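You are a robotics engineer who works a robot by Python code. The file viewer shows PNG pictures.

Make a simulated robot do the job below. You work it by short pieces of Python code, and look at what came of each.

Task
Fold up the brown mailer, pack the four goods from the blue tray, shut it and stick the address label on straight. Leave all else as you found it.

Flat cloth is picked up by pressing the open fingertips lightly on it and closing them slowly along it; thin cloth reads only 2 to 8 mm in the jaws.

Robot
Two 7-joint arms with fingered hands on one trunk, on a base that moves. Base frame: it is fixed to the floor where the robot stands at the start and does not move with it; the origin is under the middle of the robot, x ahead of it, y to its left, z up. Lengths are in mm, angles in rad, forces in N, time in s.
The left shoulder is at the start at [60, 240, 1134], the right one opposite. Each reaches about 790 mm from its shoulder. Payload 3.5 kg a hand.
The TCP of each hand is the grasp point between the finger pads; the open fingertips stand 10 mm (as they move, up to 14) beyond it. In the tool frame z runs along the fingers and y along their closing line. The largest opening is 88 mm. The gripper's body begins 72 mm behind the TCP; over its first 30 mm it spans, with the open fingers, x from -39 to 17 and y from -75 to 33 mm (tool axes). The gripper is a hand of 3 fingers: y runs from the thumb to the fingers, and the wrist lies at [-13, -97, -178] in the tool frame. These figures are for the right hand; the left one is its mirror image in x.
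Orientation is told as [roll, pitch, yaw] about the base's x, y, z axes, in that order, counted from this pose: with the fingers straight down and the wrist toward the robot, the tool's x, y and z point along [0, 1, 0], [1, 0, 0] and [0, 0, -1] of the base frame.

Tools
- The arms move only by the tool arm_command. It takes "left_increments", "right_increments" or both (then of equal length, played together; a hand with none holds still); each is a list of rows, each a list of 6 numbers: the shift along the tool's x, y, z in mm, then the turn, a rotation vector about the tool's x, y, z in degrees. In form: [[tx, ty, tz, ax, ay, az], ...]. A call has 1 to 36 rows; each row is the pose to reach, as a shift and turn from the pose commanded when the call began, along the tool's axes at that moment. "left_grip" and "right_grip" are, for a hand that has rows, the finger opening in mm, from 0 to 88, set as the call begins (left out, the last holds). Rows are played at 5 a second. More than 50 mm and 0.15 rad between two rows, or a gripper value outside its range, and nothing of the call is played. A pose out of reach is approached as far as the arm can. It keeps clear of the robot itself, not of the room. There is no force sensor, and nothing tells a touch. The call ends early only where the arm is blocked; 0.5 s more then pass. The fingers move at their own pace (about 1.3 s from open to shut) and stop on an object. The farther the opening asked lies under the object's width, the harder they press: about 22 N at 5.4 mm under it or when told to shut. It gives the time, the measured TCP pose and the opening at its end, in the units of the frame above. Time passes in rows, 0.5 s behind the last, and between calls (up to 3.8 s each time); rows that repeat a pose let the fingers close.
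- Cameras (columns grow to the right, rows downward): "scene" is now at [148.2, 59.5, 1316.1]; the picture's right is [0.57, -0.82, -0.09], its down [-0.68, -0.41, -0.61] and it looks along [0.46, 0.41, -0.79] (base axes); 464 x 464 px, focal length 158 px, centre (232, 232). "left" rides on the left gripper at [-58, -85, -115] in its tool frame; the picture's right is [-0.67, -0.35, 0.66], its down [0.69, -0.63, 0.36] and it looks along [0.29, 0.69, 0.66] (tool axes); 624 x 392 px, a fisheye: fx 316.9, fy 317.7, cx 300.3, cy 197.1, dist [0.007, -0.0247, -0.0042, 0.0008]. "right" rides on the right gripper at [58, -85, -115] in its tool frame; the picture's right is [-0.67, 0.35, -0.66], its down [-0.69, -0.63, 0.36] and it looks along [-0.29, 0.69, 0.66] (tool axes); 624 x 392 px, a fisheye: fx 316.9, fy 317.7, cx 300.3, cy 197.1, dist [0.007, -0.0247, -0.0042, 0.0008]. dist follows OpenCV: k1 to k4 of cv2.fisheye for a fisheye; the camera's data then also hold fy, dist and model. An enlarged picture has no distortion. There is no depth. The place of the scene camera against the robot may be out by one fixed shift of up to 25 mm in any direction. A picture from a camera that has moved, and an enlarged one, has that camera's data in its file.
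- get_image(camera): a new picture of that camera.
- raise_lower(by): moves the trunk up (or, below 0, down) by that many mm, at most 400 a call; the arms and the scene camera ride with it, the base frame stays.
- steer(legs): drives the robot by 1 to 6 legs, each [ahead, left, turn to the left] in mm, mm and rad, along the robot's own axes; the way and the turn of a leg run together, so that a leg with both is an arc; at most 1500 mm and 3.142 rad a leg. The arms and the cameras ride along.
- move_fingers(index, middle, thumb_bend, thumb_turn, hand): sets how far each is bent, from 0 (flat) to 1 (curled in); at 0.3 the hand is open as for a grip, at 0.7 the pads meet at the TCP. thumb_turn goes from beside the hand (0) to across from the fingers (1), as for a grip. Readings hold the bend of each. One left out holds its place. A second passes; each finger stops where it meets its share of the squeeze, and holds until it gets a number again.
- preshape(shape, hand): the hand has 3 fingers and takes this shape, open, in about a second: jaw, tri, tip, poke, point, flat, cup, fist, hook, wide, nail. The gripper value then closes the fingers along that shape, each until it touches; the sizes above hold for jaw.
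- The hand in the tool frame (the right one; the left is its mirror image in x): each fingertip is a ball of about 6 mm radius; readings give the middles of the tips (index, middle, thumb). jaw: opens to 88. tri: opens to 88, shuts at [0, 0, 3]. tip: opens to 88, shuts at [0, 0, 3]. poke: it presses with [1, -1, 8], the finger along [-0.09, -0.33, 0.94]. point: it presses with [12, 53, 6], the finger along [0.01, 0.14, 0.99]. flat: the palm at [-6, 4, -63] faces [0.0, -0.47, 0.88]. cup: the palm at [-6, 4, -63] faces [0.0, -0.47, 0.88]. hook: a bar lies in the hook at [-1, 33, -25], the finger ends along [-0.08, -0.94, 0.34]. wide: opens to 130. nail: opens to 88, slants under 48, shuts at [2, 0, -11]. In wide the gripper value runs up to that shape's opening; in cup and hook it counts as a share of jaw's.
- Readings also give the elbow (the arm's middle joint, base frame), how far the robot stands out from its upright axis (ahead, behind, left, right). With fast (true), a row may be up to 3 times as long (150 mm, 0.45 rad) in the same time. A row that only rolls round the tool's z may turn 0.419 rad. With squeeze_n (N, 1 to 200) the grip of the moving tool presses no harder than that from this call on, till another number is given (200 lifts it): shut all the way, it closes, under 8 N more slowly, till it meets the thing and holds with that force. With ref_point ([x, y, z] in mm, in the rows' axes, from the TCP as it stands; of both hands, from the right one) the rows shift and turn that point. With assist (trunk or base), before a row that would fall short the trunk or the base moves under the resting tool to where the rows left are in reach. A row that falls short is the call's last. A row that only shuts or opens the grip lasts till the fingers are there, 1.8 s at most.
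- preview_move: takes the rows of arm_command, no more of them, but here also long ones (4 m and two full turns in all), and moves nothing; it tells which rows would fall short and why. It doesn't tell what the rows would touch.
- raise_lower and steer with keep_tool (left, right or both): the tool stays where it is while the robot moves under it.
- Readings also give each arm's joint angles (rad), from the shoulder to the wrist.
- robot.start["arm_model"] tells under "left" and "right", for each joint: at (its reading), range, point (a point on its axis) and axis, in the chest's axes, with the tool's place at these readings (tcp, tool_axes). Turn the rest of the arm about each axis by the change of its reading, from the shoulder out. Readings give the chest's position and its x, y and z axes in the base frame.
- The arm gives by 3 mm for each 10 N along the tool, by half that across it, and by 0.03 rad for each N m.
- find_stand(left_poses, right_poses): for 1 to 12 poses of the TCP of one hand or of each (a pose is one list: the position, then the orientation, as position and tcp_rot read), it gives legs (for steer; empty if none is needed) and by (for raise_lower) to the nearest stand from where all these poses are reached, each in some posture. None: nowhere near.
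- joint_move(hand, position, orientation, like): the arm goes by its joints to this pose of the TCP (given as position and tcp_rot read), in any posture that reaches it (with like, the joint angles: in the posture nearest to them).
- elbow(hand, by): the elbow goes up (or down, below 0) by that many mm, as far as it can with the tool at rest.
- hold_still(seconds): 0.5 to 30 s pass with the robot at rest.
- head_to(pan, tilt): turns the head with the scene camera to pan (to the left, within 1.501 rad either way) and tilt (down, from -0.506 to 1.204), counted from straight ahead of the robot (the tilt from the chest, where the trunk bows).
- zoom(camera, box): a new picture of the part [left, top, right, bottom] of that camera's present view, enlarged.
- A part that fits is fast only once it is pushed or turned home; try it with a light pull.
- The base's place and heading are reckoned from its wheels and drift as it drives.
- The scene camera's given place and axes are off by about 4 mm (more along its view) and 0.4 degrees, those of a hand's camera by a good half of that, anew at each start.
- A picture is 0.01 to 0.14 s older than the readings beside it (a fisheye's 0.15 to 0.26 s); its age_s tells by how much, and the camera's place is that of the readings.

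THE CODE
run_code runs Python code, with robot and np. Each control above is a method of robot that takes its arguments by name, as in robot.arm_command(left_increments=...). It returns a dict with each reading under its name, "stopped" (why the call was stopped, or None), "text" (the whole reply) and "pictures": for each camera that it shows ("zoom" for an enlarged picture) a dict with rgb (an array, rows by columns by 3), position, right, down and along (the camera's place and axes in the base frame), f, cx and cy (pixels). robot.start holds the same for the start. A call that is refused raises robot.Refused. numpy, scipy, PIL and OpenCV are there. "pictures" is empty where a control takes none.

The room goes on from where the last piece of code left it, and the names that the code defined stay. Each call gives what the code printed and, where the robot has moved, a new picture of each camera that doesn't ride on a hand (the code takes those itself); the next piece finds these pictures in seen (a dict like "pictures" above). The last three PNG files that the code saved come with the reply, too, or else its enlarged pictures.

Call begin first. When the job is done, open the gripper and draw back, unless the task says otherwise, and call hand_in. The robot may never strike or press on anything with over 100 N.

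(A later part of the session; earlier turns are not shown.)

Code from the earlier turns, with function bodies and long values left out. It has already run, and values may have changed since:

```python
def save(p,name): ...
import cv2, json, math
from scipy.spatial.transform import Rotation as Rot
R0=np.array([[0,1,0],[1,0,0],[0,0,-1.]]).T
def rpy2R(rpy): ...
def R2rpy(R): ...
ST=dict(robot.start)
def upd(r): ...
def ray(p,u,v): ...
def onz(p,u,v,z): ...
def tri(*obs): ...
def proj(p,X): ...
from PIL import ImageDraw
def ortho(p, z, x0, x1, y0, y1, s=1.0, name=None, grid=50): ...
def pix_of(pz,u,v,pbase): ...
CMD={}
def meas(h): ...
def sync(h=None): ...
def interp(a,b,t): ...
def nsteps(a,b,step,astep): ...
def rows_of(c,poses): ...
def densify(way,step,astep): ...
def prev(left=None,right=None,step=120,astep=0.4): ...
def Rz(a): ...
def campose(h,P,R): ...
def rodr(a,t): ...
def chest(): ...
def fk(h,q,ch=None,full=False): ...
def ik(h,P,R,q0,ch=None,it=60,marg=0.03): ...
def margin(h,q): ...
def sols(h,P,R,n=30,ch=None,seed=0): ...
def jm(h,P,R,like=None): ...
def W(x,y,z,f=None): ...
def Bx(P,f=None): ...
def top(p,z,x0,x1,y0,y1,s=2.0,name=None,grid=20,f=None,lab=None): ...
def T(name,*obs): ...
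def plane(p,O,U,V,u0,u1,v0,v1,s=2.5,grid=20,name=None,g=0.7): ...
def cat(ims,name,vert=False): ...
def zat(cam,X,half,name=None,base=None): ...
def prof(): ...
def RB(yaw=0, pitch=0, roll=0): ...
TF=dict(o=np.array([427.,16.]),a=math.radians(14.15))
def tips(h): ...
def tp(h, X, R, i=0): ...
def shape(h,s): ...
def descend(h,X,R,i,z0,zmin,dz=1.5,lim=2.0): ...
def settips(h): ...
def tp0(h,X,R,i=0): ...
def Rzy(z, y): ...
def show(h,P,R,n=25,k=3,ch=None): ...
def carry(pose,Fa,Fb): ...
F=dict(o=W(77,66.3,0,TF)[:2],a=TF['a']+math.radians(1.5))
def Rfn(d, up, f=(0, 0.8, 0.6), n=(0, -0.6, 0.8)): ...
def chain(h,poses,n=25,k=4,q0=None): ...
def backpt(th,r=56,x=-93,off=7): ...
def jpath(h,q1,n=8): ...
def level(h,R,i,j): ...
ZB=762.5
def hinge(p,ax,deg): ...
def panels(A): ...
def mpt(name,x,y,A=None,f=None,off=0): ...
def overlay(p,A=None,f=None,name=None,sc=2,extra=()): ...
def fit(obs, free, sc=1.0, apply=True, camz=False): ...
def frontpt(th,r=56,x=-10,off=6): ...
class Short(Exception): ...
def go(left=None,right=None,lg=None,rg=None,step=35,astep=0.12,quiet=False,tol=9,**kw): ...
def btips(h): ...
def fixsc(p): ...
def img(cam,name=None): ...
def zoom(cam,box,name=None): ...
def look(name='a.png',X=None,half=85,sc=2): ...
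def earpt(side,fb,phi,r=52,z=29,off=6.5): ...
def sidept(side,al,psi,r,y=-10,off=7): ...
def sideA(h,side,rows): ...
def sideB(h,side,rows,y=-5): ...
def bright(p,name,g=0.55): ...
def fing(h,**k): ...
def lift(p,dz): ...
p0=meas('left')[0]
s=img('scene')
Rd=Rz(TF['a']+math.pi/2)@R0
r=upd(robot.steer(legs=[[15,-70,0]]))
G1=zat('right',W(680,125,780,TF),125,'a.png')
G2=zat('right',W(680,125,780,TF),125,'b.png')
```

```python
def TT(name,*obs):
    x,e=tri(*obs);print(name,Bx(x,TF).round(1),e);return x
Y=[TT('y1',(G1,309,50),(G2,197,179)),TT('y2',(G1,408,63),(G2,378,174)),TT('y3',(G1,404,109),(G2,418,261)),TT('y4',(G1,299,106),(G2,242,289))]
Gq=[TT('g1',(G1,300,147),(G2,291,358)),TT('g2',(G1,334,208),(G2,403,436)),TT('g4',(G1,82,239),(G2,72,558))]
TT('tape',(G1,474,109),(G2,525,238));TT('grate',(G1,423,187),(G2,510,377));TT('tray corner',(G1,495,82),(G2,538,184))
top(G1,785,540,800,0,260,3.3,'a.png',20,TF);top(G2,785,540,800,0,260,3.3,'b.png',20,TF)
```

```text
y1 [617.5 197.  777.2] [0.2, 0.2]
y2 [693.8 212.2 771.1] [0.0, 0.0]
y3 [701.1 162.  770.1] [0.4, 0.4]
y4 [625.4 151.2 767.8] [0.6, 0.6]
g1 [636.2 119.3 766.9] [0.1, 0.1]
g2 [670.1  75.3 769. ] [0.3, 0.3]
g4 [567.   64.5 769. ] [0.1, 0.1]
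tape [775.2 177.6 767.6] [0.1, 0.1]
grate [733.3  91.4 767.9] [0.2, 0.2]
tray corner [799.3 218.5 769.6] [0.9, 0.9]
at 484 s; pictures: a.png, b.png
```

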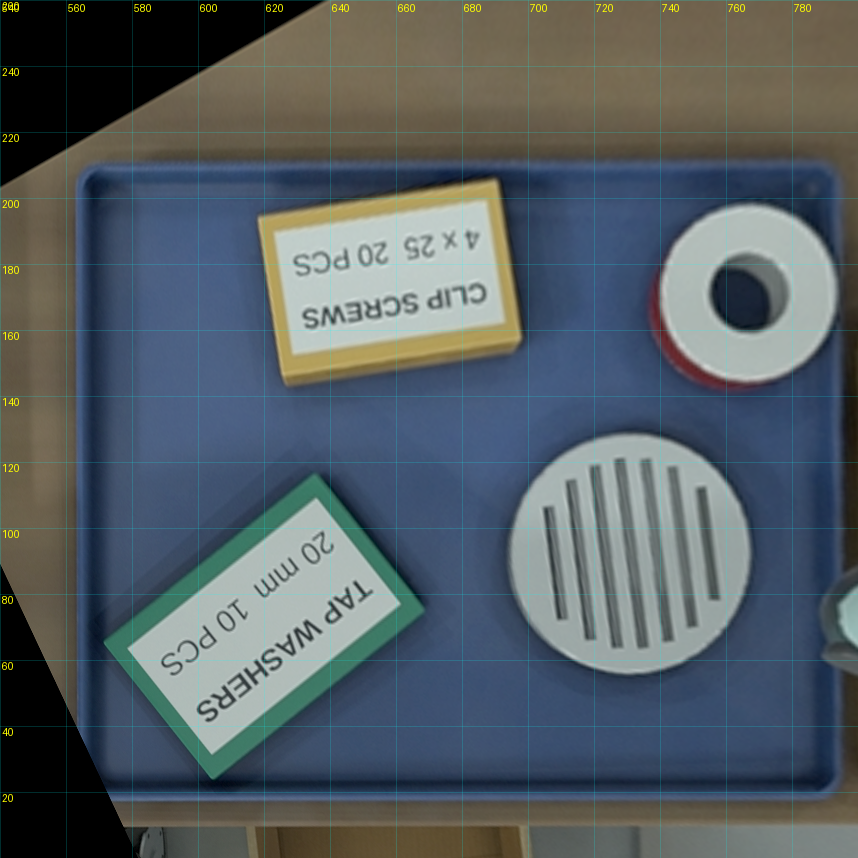

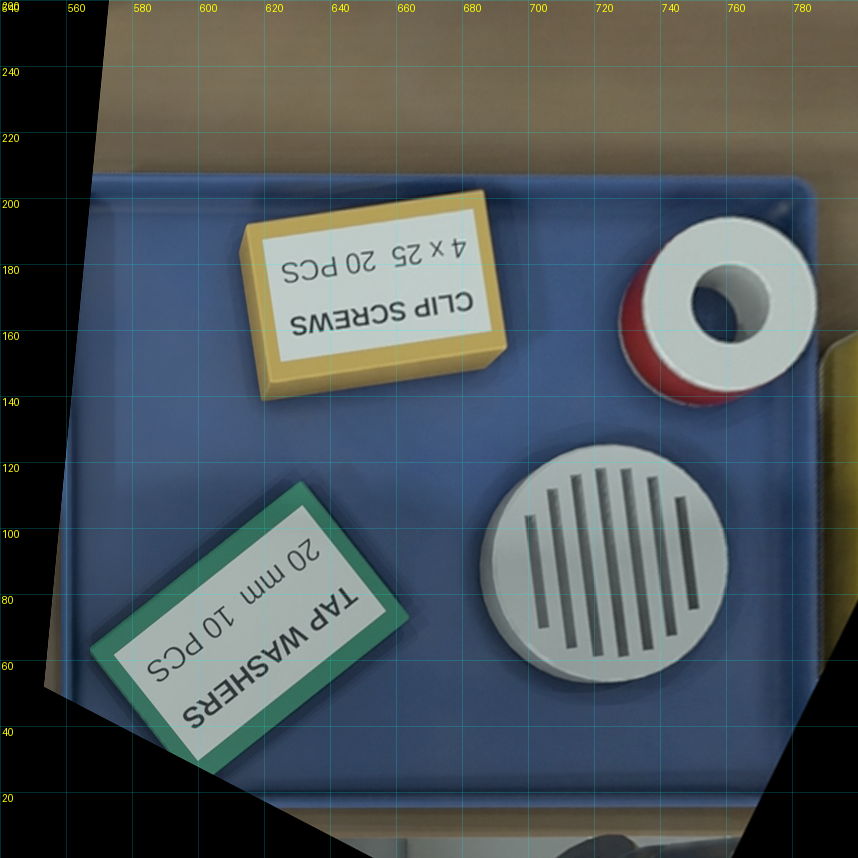

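```python
upd(robot.hold_still(seconds=0.6));G2=zat('right',W(680,125,780,TF),125)
go(right=(W(560,30,930,TF),Rz(math.radians(-10))@Rd));upd(robot.hold_still(seconds=0.6))
G3=zat('right',W(680,125,780,TF),115,'a.png')
go(right=(W(500,-20,960,TF),Rz(math.radians(30))@Rd));upd(robot.hold_still(seconds=0.6))
G4=zat('scene',W(680,125,780,TF),42,'b.png');save(G2,'c.png')
```

```text
right box [244.4 -77.1 932.4] err [-1.8  0.4  2.4] 0.006 grip 87.5 qmarg 0.08 t 486.4
right box [ 187.2 -128.9  961.4] err [ 1.  -1.4  1.4] 0.002 grip 87.5 qmarg 0.0 t 489.6
at 490 s; pictures: scene, a.png, b.png, c.png
```

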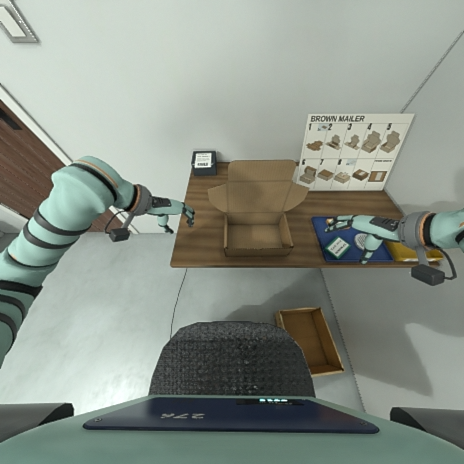

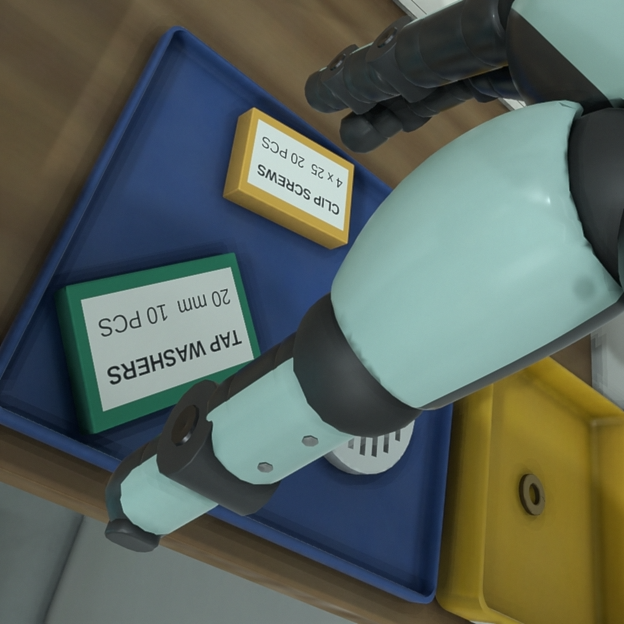

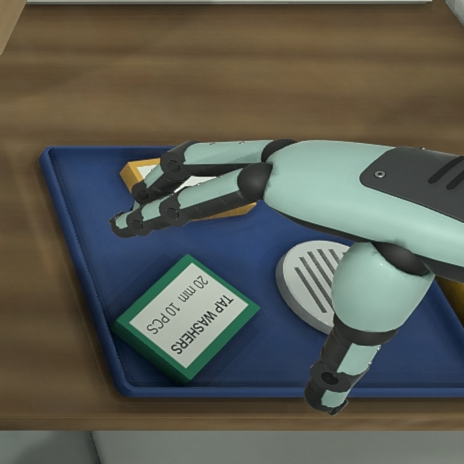

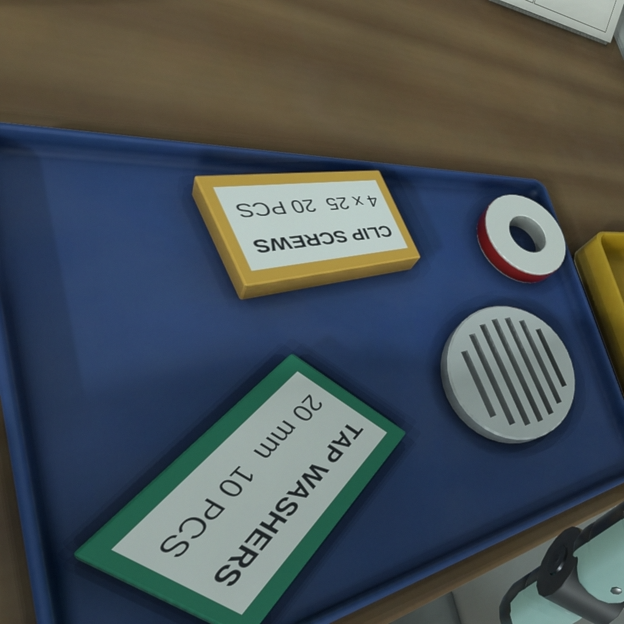

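```python
TT('y1',(G3,253,108),(G2,198,176));TT('y2',(G3,354,163),(G2,380,171));TT('y3',(G3,346,244),(G2,420,258));TT('y4',(G3,238,190),(G2,244,285))
TT('y4 bottom',(G3,224,196),(G2,241,299))
TT('g1',(G3,235,253),(G2,293,354),(G4,189,255));TT('g4',(G3,65,287),(G2,75,554),(G4,115,320));TT('g2',(G2,405,432),(G4,261,308));TT('g3',(G3,91,433),(G4,189,380))
TT('tray',(G3,430,602),(G1,484,272))
top(G2,783,540,800,0,260,3.3,'b.png',20,TF);top(G3,783,540,800,0,260,3.3,'a.png',20,TF)
```

```text
y1 [618.6 197.  775.9] [1.1, 1.1]
y2 [691.9 207.8 777.4] [0.2, 0.2]
y3 [700.5 158.8 774.8] [0.9, 0.9]
y4 [624.7 146.2 778.2] [1.5, 1.5]
y4 bottom [624.5 145.7 767. ] [0.8, 0.8]
g1 [633.2 109.5 785.8] [2.4, 4.2, 5.8]
g4 [569.2  60.3 781.3] [1.7, 3.4, 4.5]
g2 [670.6  69.9 779.9] [5.3, 5.3]
g3 [598.9  13.8 788.1] [3.6, 3.6]
tray [805.1  15.5 767.5] [0.6, 0.6]
at 490 s; pictures: b.png, a.png
```

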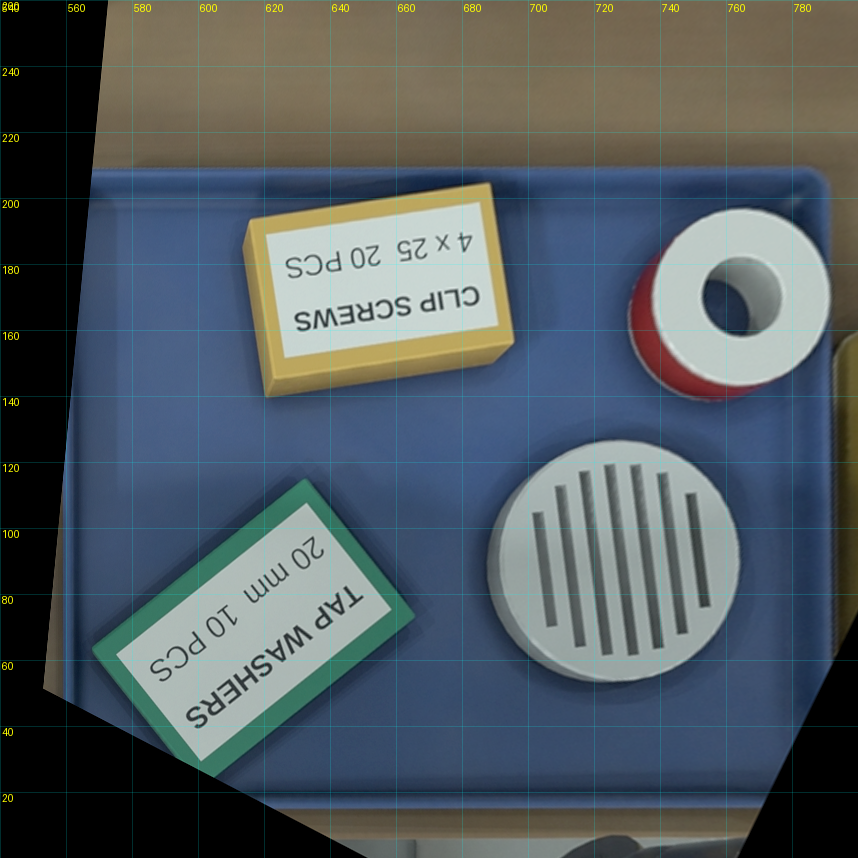

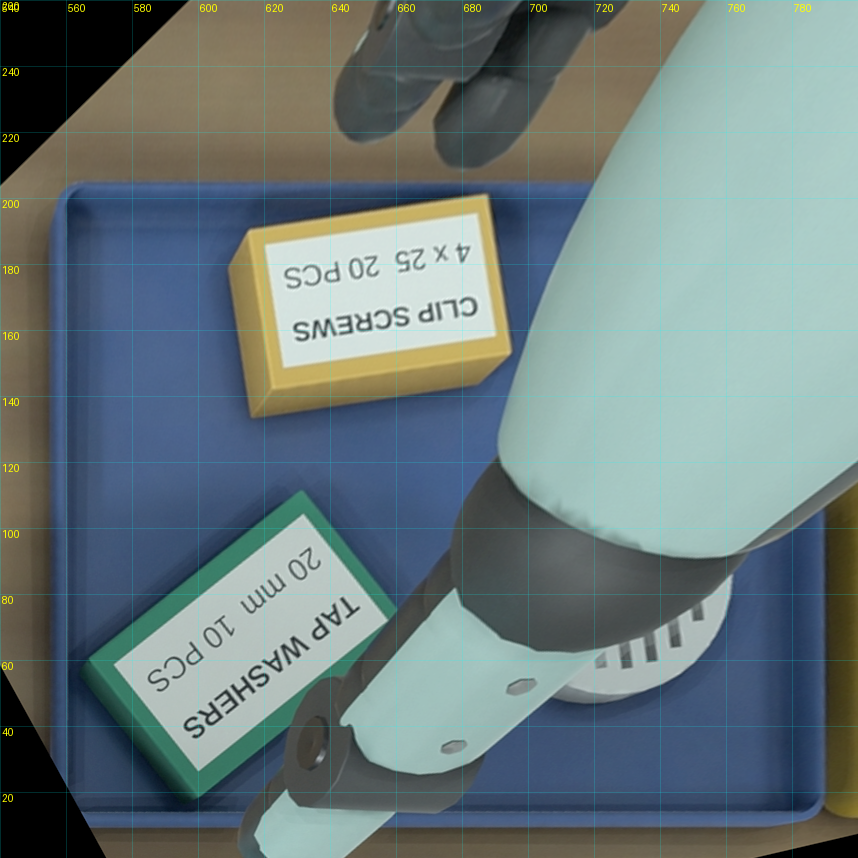

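```python
def RT(yaw=0,pitch=0,roll=0):
    return Rz(TF['a']+math.pi/2+math.radians(yaw))@Rot.from_euler('y',-math.radians(pitch)).as_matrix()@Rot.from_euler('x',math.radians(roll)).as_matrix()@R0
def marks(im,pts,x0,y1,s,f):
    d=ImageDraw.Draw(im,'RGBA')
    for P in pts:
        b=Bx(P,f);u=(b[0]-x0)*s;v=(y1-b[1])*s;d.ellipse([u-6*s,v-6*s,u+6*s,v+6*s],outline=(255,0,0,255))
    return im
def hover(h,z,cx,cy,name='a.png',half=75,zh=120,f=None):
    f=f or TF;upd(robot.hold_still(seconds=0.5));p=zat(h,W(cx,cy,z,f),zh)
    im=top(p,z,cx-half,cx+half,cy-half,cy+half,450/half,None,10,f);marks(im,tips(h),cx-half,cy+half,450/half,f).save(name);return p
go(right=[(W(580,60,930,TF),RT(38)),(W(619,68,815,TF),RT(38))],rg=70)
hover('right',775,619,68);img('right','b.png');
```

```text
right box [305.  -38.7 815.9] err [-0.2  0.7  0.9] 0.002 grip 69.5 qmarg 0.69 t 492.9
at 493 s; pictures: scene, a.png, b.png
```

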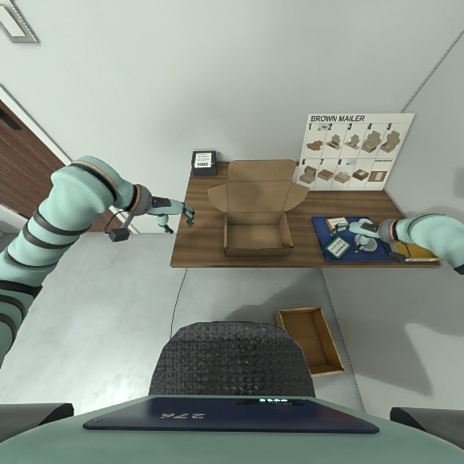

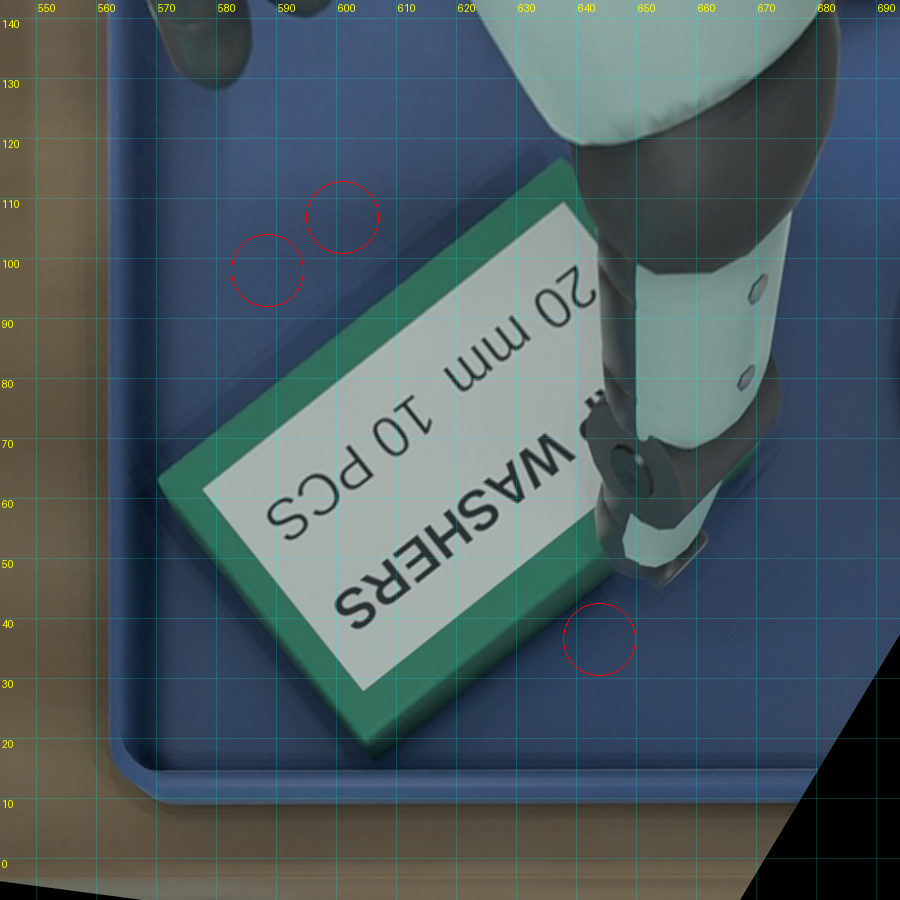

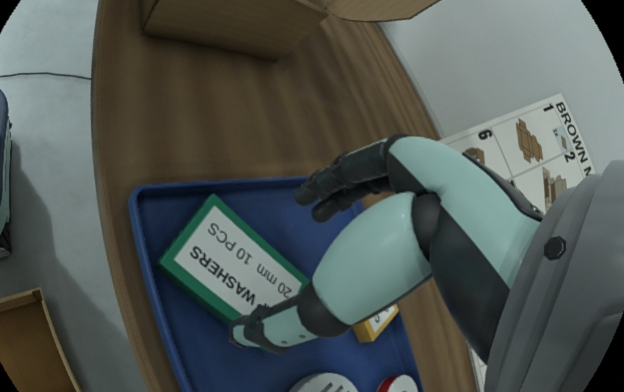

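```python
def down_to(h,x,y,R,zs,f=None,lim=1.8):
    f=f or TF
    for z in zs:
        go(**{h:(W(x,y,z,f),R)},quiet=True,step=10);m=meas(h)[0][2];print(' z',z,m)
        if m-z>lim and z<zs[0]:break
    return m
R=RT(38)
m=down_to('right',621,68,R,[782,777,775,773.5,772],lim=2.0)
zg=max(m,773)+0.7
go(right=[(W(621,68,zg,TF),R)]*7,rg=0,squeeze_n=10);print(ST['right_fingertips'])
go(right=(W(621,68,830,TF),R),step=10)
img('right','a.png');zat('scene',W(620,100,800,TF),45,'b.png');
```

```text
z 782 782.8
 z 777 779.0
 z 775 776.9
 z 773.5 774.5
 z 772 772.9
right box [308.  -40.3 774.4] err [ 0.8 -0.9  0.7] 0.005 grip 50.4 qmarg 0.76 t 498.4
[[5.5, 32.7, 3.8], [-8.7, 32.0, 3.5], [0.2, -30.9, 3.3]]
right box [306.3 -38.6 832. ] err [-1.   0.8  2. ] 0.005 grip 49.6 qmarg 0.67 t 500.0
at 500 s; pictures: scene, a.png, b.png
```

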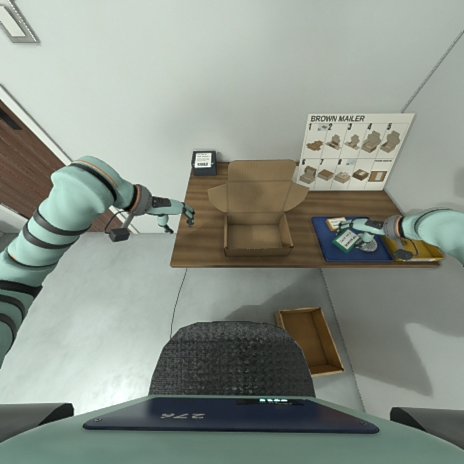

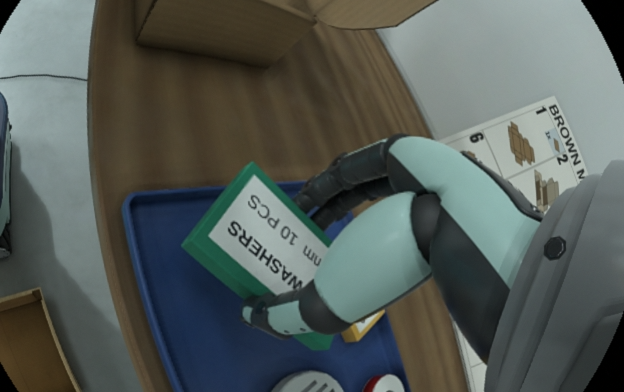

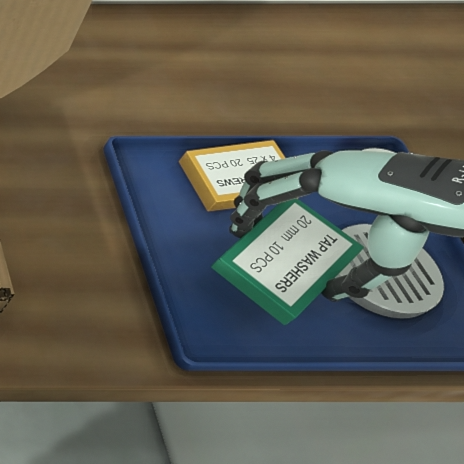

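```python
R=RB(8)
go(right=[(W(600,80,880,TF),RT(30)),(W(44,5,880),R)],step=30)
zB=look(half=70);pr=img('right');overlay(pr,name='b.png',sc=1.5)
```

```text
right box [ 42.1   4.4 881.6] err [-1.9 -0.6  1.6] 0.006 grip 48.9 qmarg 0.38 t 502.8
at 503 s; pictures: scene, a.png, b.png
```

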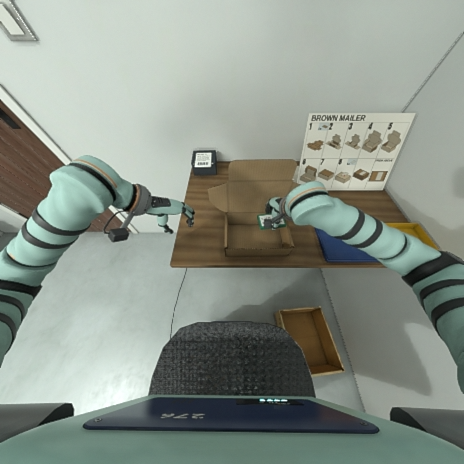

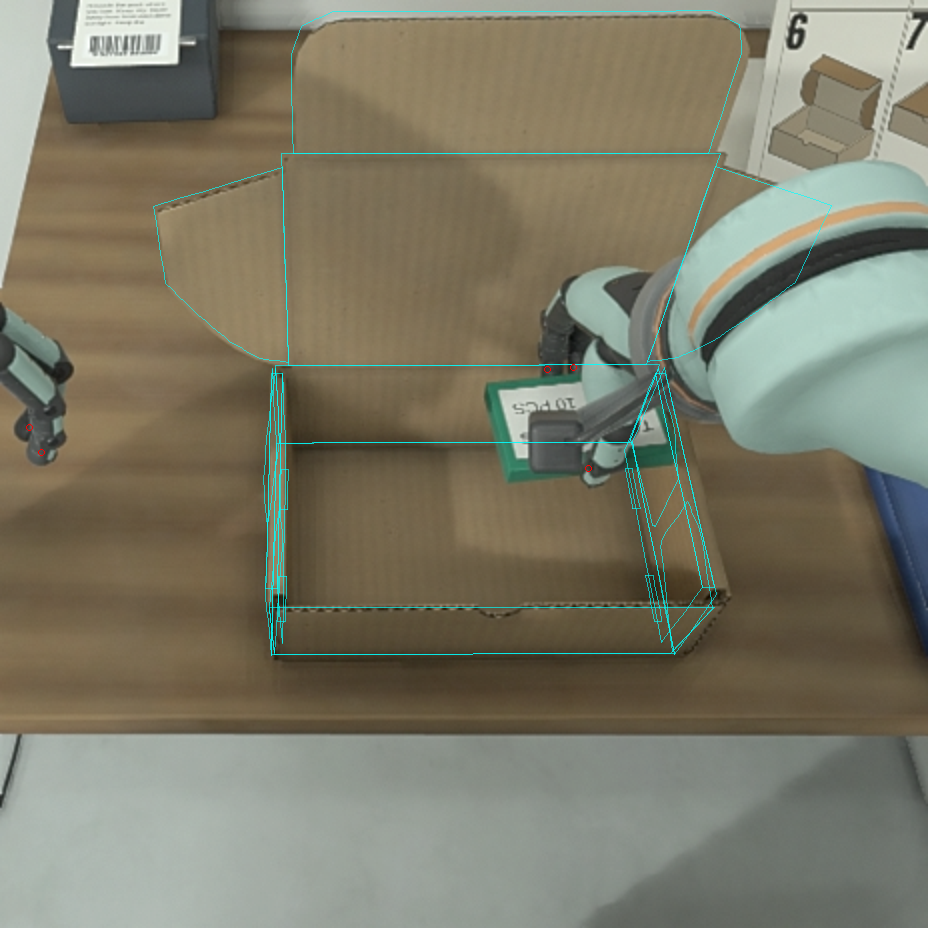

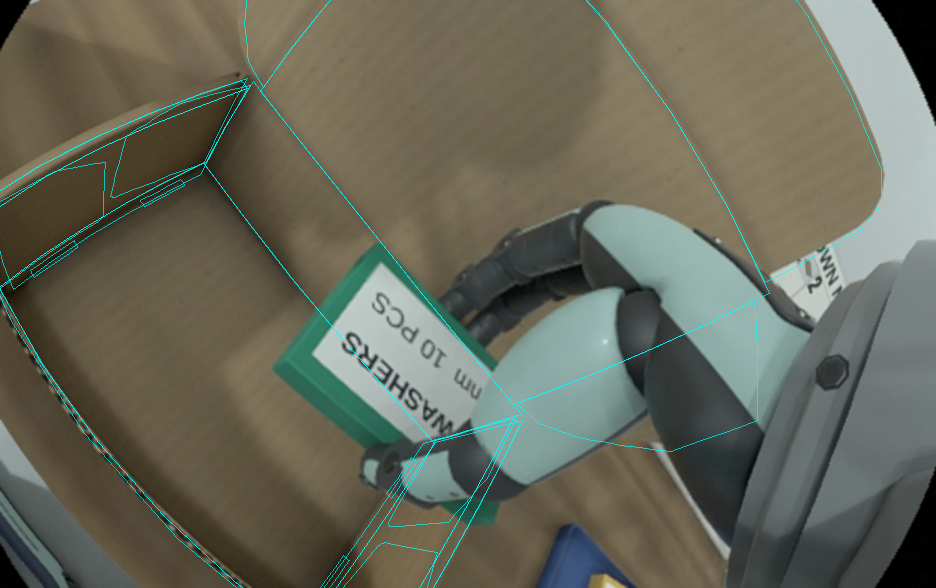

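```python
F['o']=W(2,-0.5,0)[:2]
R=RB(0)
go(right=[(W(42,12,860),R),(W(42,12,785),R)],step=18)
go(right=(W(42,12,773),R),step=4)
go(right=[CMD['right']]*3,rg=66)
go(right=(W(42,8,880),R),step=20)
zat('scene',W(0,0,790),50,'b.png')
Ry=RT(98.5)@Rot.from_euler('y',0).as_matrix()
Ry=Rot.from_rotvec(Ry[:,1]*-0.17).as_matrix()@Ry
print('wrist offset',Rz(-TF['a'])@Ry@np.array([-13,-97,-178.]))
shape('right','wide');print(ST['right_fingertips'],ST['right_grip_width'])
prev(right=[(W(520,90,890,TF),RT(60)),(W(659,175,815,TF),Ry),(W(659,175,774,TF),Ry)],step=60,astep=0.2)
```

```text
right box [ 41.9  11.9 787.1] err [-0.1 -0.1  2.1] 0.006 grip 49.0 qmarg 0.55 t 504.6
right box [ 42.3  10.2 774.2] err [ 0.3 -1.8  1.2] 0.006 grip 49.0 qmarg 0.57 t 506.0
right box [ 42.7  10.2 773.9] err [ 0.7 -1.8  0.9] 0.006 grip 67.2 qmarg 0.57 t 507.5
right box [ 40.4   8.6 880.1] err [-1.6  0.6  0.1] 0.006 grip 67.2 qmarg 0.39 t 509.2
wrist offset [ 98.492  -2.774 177.633]
[[4.9, 70.4, -11.6], [-8.7, 70.7, -11.1], [-0.3, -71.1, -12.7]] 129.9
every row is in reach
right fingertips at the last pose, as now bent (base frame): [[961.0, 314.0, 786.0], [955.0, 326.0, 788.0], [1089.0, 372.0, 788.0]]
at 511 s; pictures: scene, b.png
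```

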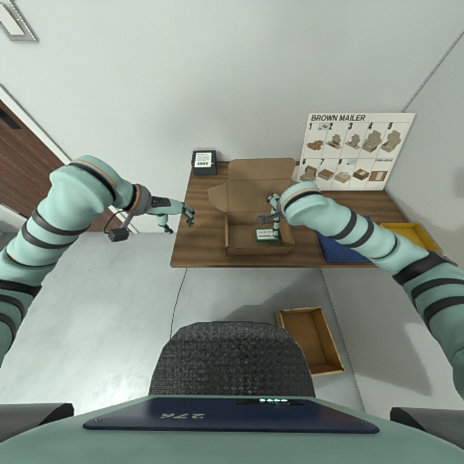

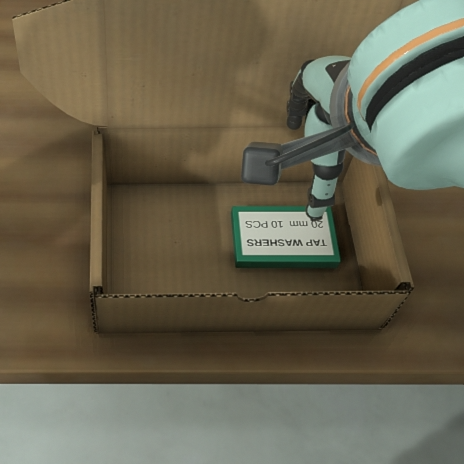

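```python
go(right=[(W(42,-20,885),None)],rg=96)
go(right=[(W(520,70,890,TF),RT(60)),(W(659,175,850,TF),Ry),(W(659,175,815,TF),Ry)],step=30)
print(ST['right_fingertips'])
hover('right',777,659,175);look('b.png',half=70);
```

```text
right box [ 41.6 -18.9 884.5] err [-0.4  1.1 -0.5] 0.006 grip 113.8 qmarg 0.28 t 511.6
right box [342.5  67.5 817.2] err [-0.8 -0.5  2.2] 0.002 grip 97.0 qmarg 0.53 t 516.2
[[5.0, 53.4, 0.1], [-9.2, 53.6, 1.0], [0.5, -54.6, -0.9]]
at 517 s; pictures: scene, a.png, b.png
```

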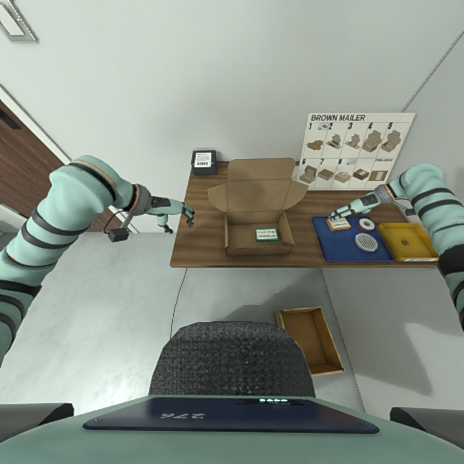

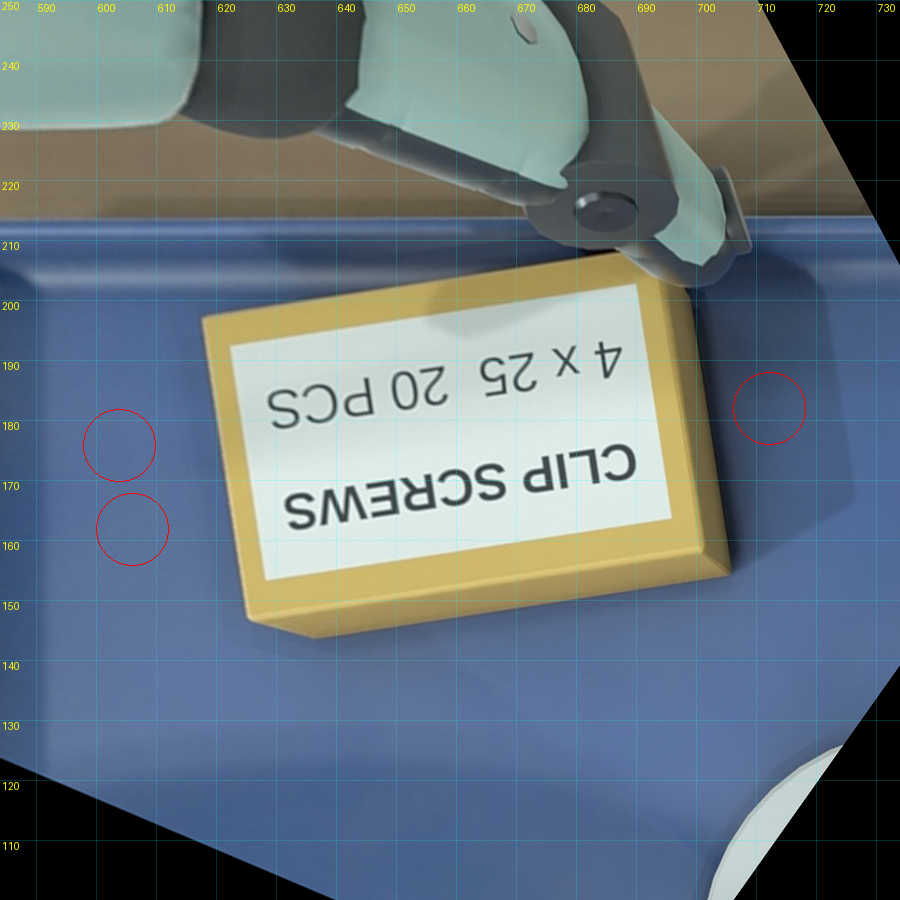

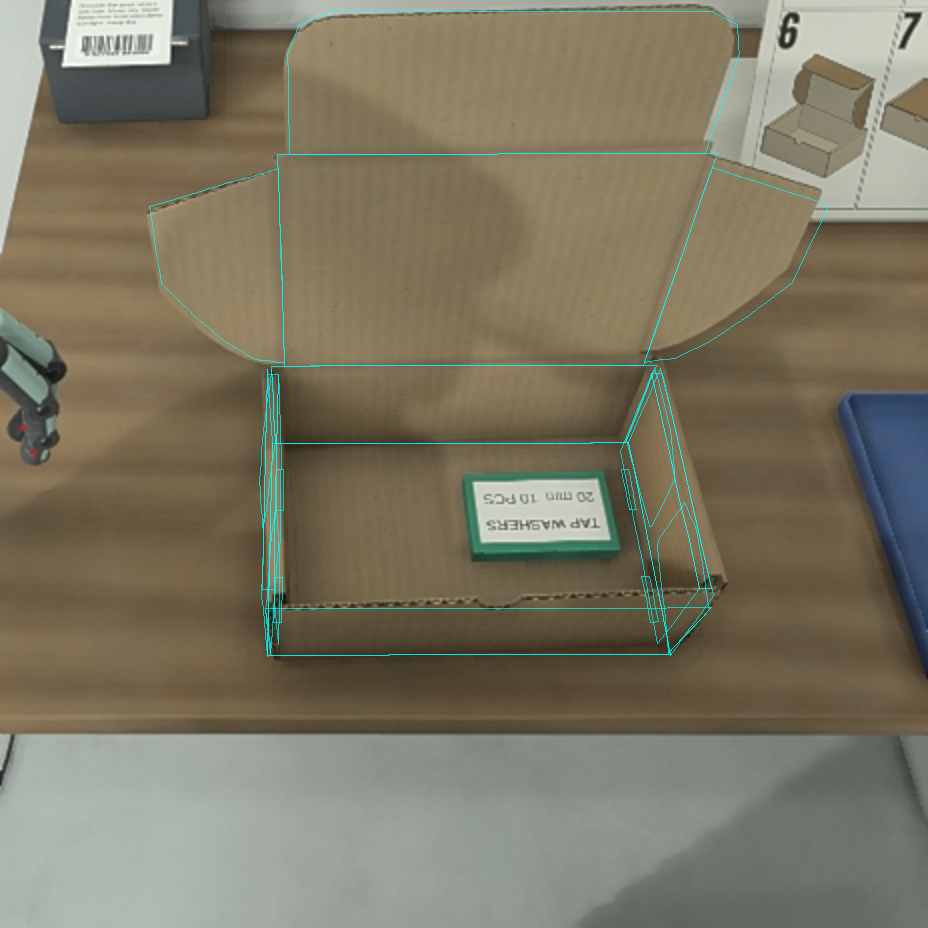

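```python
zB=zat('scene',W(0,20,810),70)
fit([(zB,'lid',-103.5,285.5,277,156),(zB,'lid',103.5,285.5,716,140),(zB,'dL',-167.5,256,146,214),(zB,'dR',167.5,256,823,190),(zB,'back',103.5,145.5,643,354),(zB,'front',0,-145,499,598),(zB,'base',-113,-72.5,273,659),(zB,'base',107,72.5,621,439)],['x','y','a','lid','front'],2)
m=down_to('right',659.8,177.5,Ry,[782,776,774,772.5],lim=2.5)
go(right=[(W(659.8,177.5,773.3,TF),Ry)]*6,rg=0,squeeze_n=10);print(ST['right_fingertips'])
go(right=(W(655,170,830,TF),Ry),step=10)
img('right','a.png');zat('scene',W(640,140,800,TF),45,'b.png');
```

```text
{'lid': np.float64(-3.8), 'front': np.float64(87.7)} F in TF [318.7 108.8] 2.18 rms 1.26 
 z 782 783.3
 z 776 777.5
 z 774 775.4
 z 772.5 773.4
right box [343.8  56.5 773.3] err [0.4 0.8 0. ] 0.006 grip 75.9 qmarg 0.45 t 521.8
[[5.6, 41.5, 4.2], [-9.1, 40.8, 2.5], [-0.7, -45.0, 2.9]]
right box [337.6  49.3 831.1] err [-0.8  0.9  1.1] 0.002 grip 75.7 qmarg 0.51 t 523.4
at 523 s; pictures: scene, a.png, b.png
```

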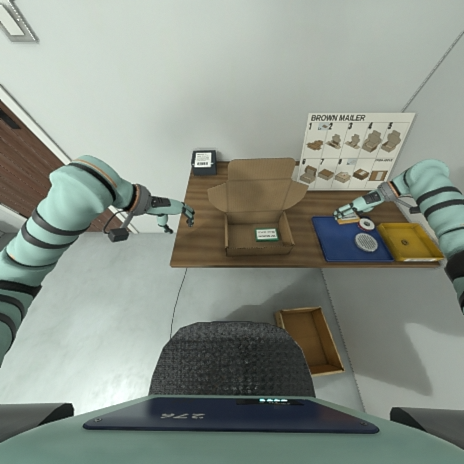

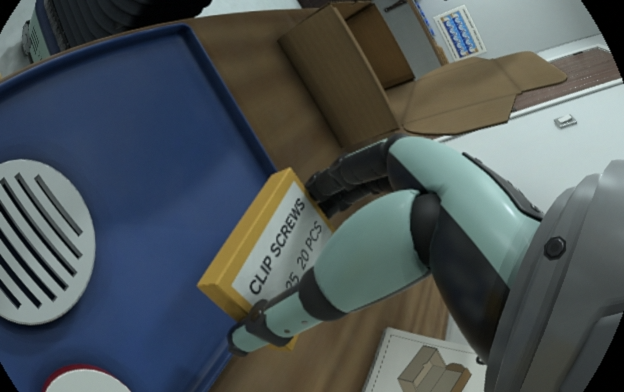

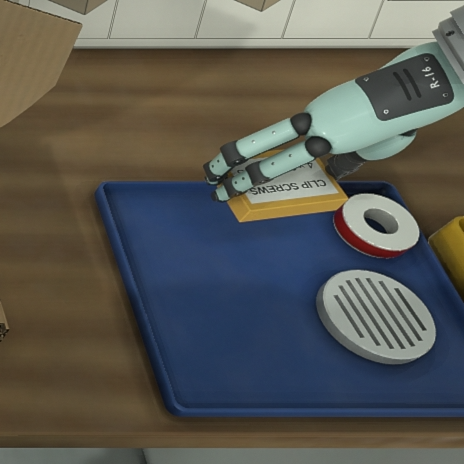

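```python
zB=zat('scene',W(0,0,790),50);top(zB,774,-120,120,-80,80,3.5,'c.png',20)
Rp=Rz(F['a']-TF['a']-math.radians(8.5+2))@Ry
go(right=[(W(620,130,880,TF),Ry),(W(39,0,882),Rp)],step=30)
go(right=[(W(39,6,860),Rp),(W(39,6,800),Rp)],step=15)
pr=img('right');overlay(pr,name='b.png',sc=1.5);zB=look(half=70)
```

```text
right box [ 39.5  -0.4 883.2] err [ 0.5 -0.4  1.2] 0.005 grip 75.5 qmarg 0.65 t 526.9
right box [ 38.9   4.9 802.2] err [-0.1 -1.1  2.2] 0.001 grip 75.5 qmarg 0.79 t 528.6
at 529 s; pictures: scene, c.png, b.png, a.png
```

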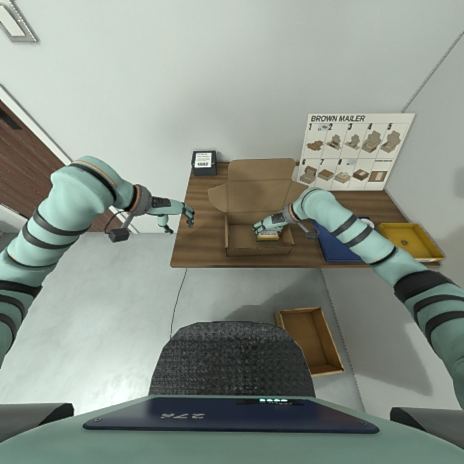

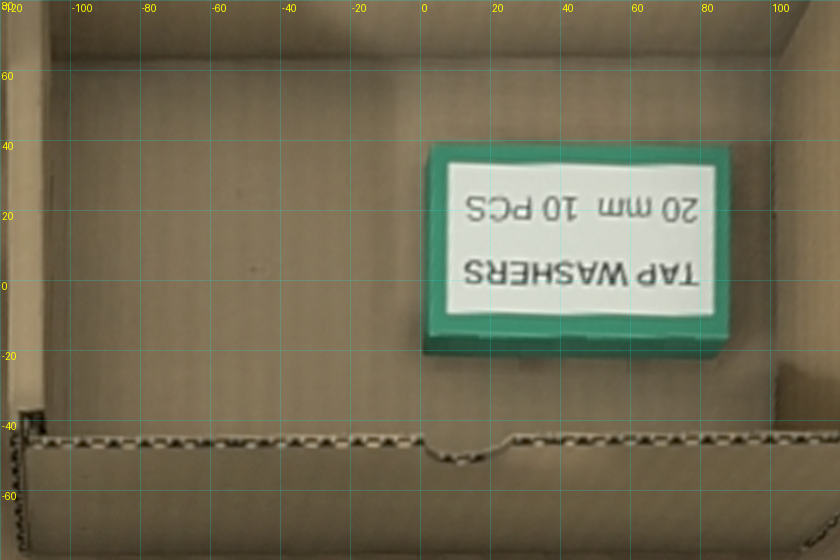

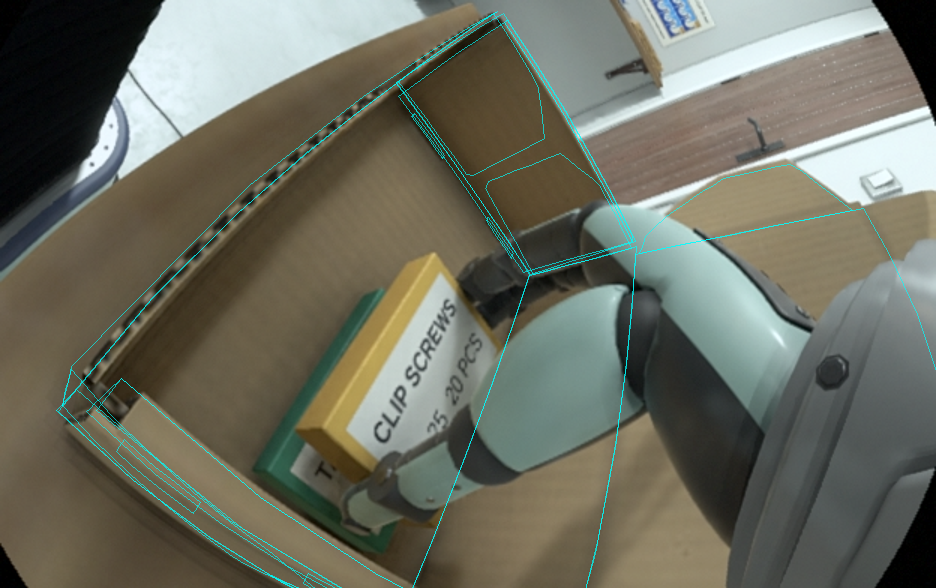

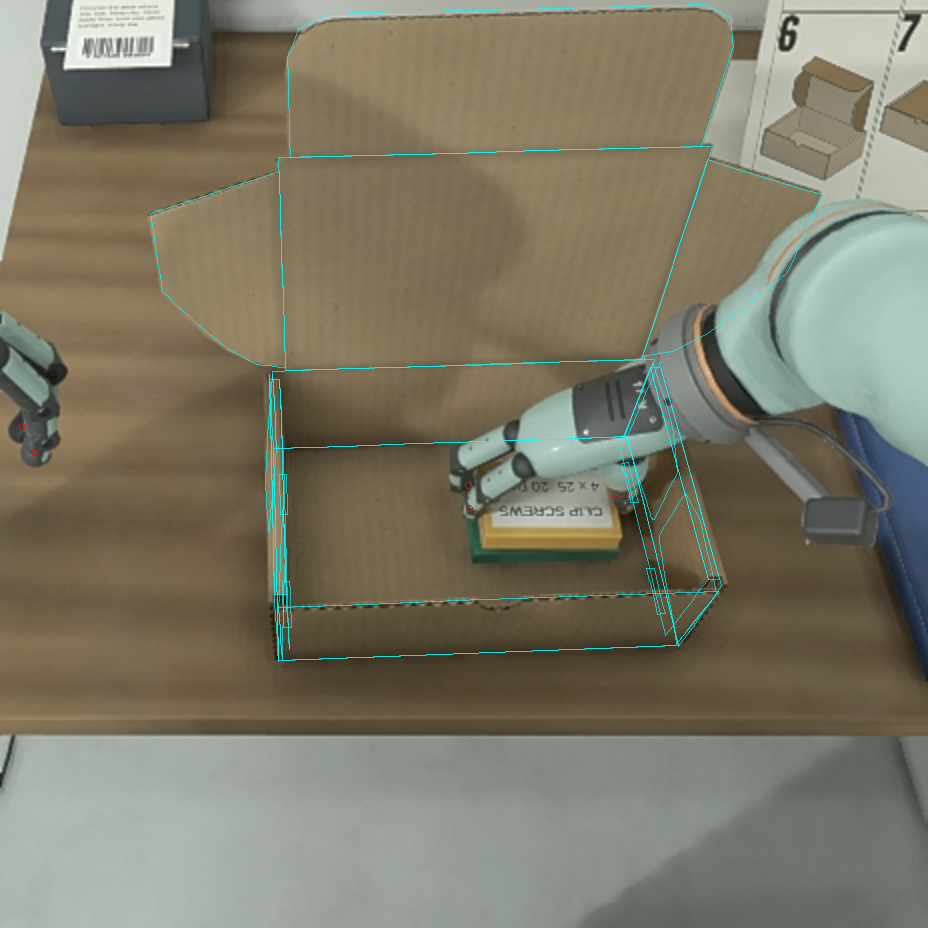

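```python
for z in (790,787,785):
    go(right=(W(42,10,z),Rp),step=6,quiet=True);print(z,meas('right')[0][2])
    if meas('right')[0][2]-z>3.2:break
go(right=[CMD['right']]*3,rg=88)
go(right=[(W(40,8,840),Rp),(W(40,0,885),Rp)],step=20)
zat('scene',W(0,0,790),50,'b.png')
Rg=RT(20)
go(right=[(W(560,80,890,TF),RT(50)),(W(731,91,850,TF),Rg),(W(731,91,812,TF),Rg)],rg=96,step=30)
hover('right',772,731,91);img('right','c.png');
```

```text
790 790.7
787 787.1
785 784.7
right box [ 41.1   9.8 784.7] err [-0.9 -0.2 -0.3] 0.001 grip 88.3 qmarg 0.84 t 532.0
right box [ 39.3   1.1 885.6] err [-0.7  1.1  0.6] 0.003 grip 88.1 qmarg 0.65 t 533.6
right box [409.6 -33.1 812.6] err [-1.6  0.3  0.6] 0.004 grip 93.3 qmarg 0.97 t 537.6
at 538 s; pictures: scene, b.png, a.png, c.png
```

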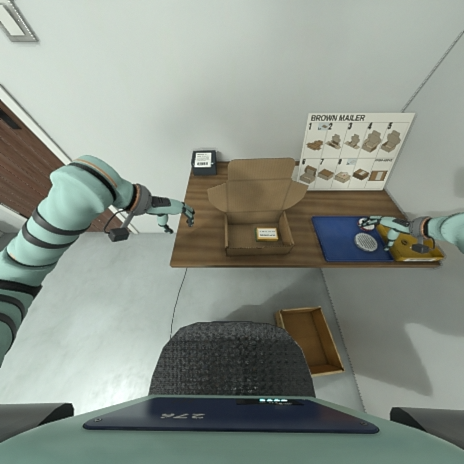

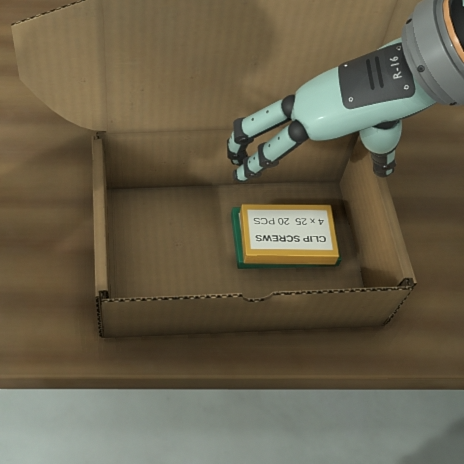

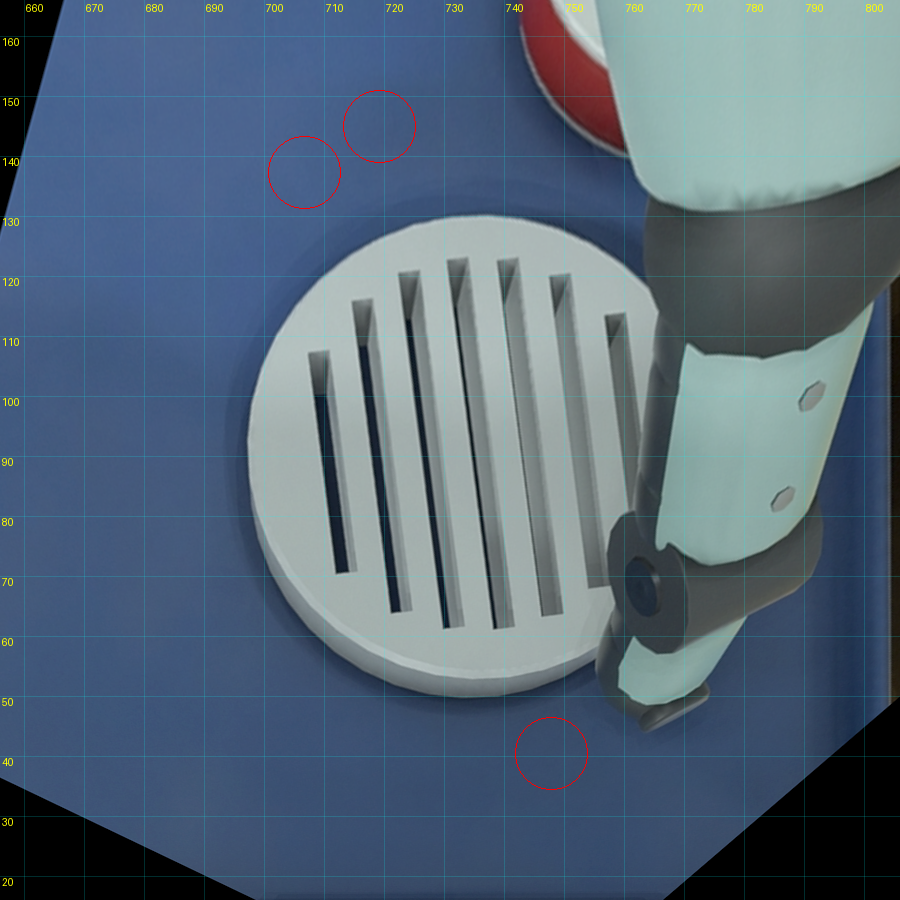

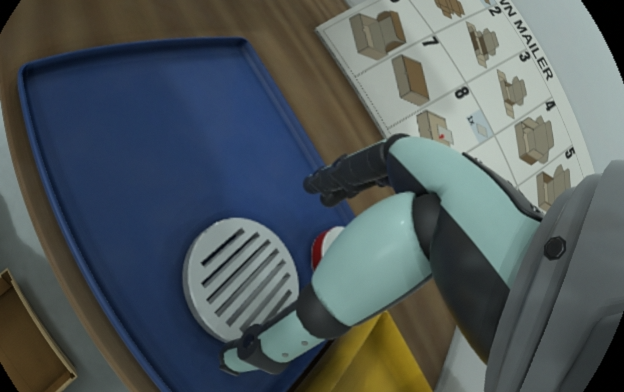

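```python
m=down_to('right',735,91.5,Rg,[790,778,774,772,770.5],lim=2.2)
print([Bx(t,TF).round(1) for t in tips('right')])
go(right=[(W(735,91.5,772.3,TF),Rg)]*6,rg=0,squeeze_n=12);print(ST['right_fingertips'])
go(right=(W(733,91,800,TF),Rg),step=6)
img('right','a.png');zat('scene',W(730,100,790,TF),40,'b.png');
```

```text
z 790 791.7
 z 778 779.6
 z 774 775.1
 z 772 772.9
 z 770.5 771.8
[array([713.4, 139. , 769. ]), array([725.4, 147.1, 770.3]), array([754. ,  42.7, 772.9])]
right box [416.9 -32.1 774.9] err [1.6 1.  2.6] 0.003 grip 75.2 qmarg 1.06 t 543.0
[[5.1, 41.6, 5.1], [-8.5, 40.1, 3.3], [0.0, -40.8, 2.9]]
right box [414.7 -32.4 800.7] err [1.5 1.1 0.7] 0.004 grip 74.5 qmarg 1.0 t 544.4
at 544 s; pictures: scene, a.png, b.png
```

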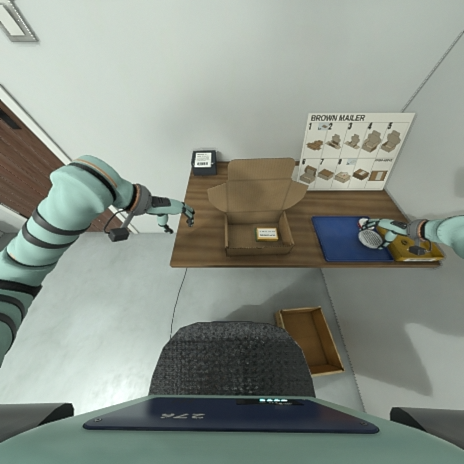

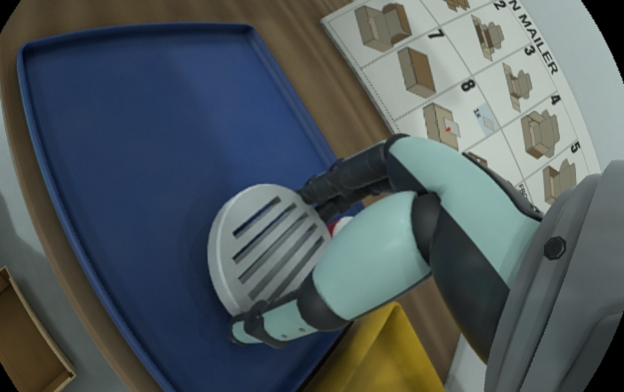

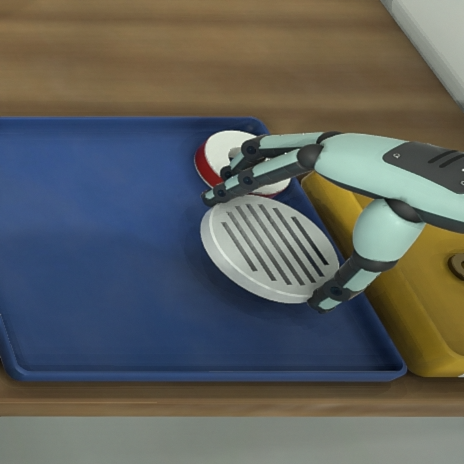

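```python
z1=zoom('right',[190,165,350,365]);upd(robot.hold_still(seconds=2));z2=zoom('right',[190,165,350,365]);cat([z1,z2],'a.png');print(ST['right_grip_width'],ST['right_fingertips'])
```

```text
74.5 [[4.9, 40.2, 5.6], [-9.7, 39.0, 2.6], [0.0, -40.8, 2.9]]
at 546 s; pictures: scene, a.png
```

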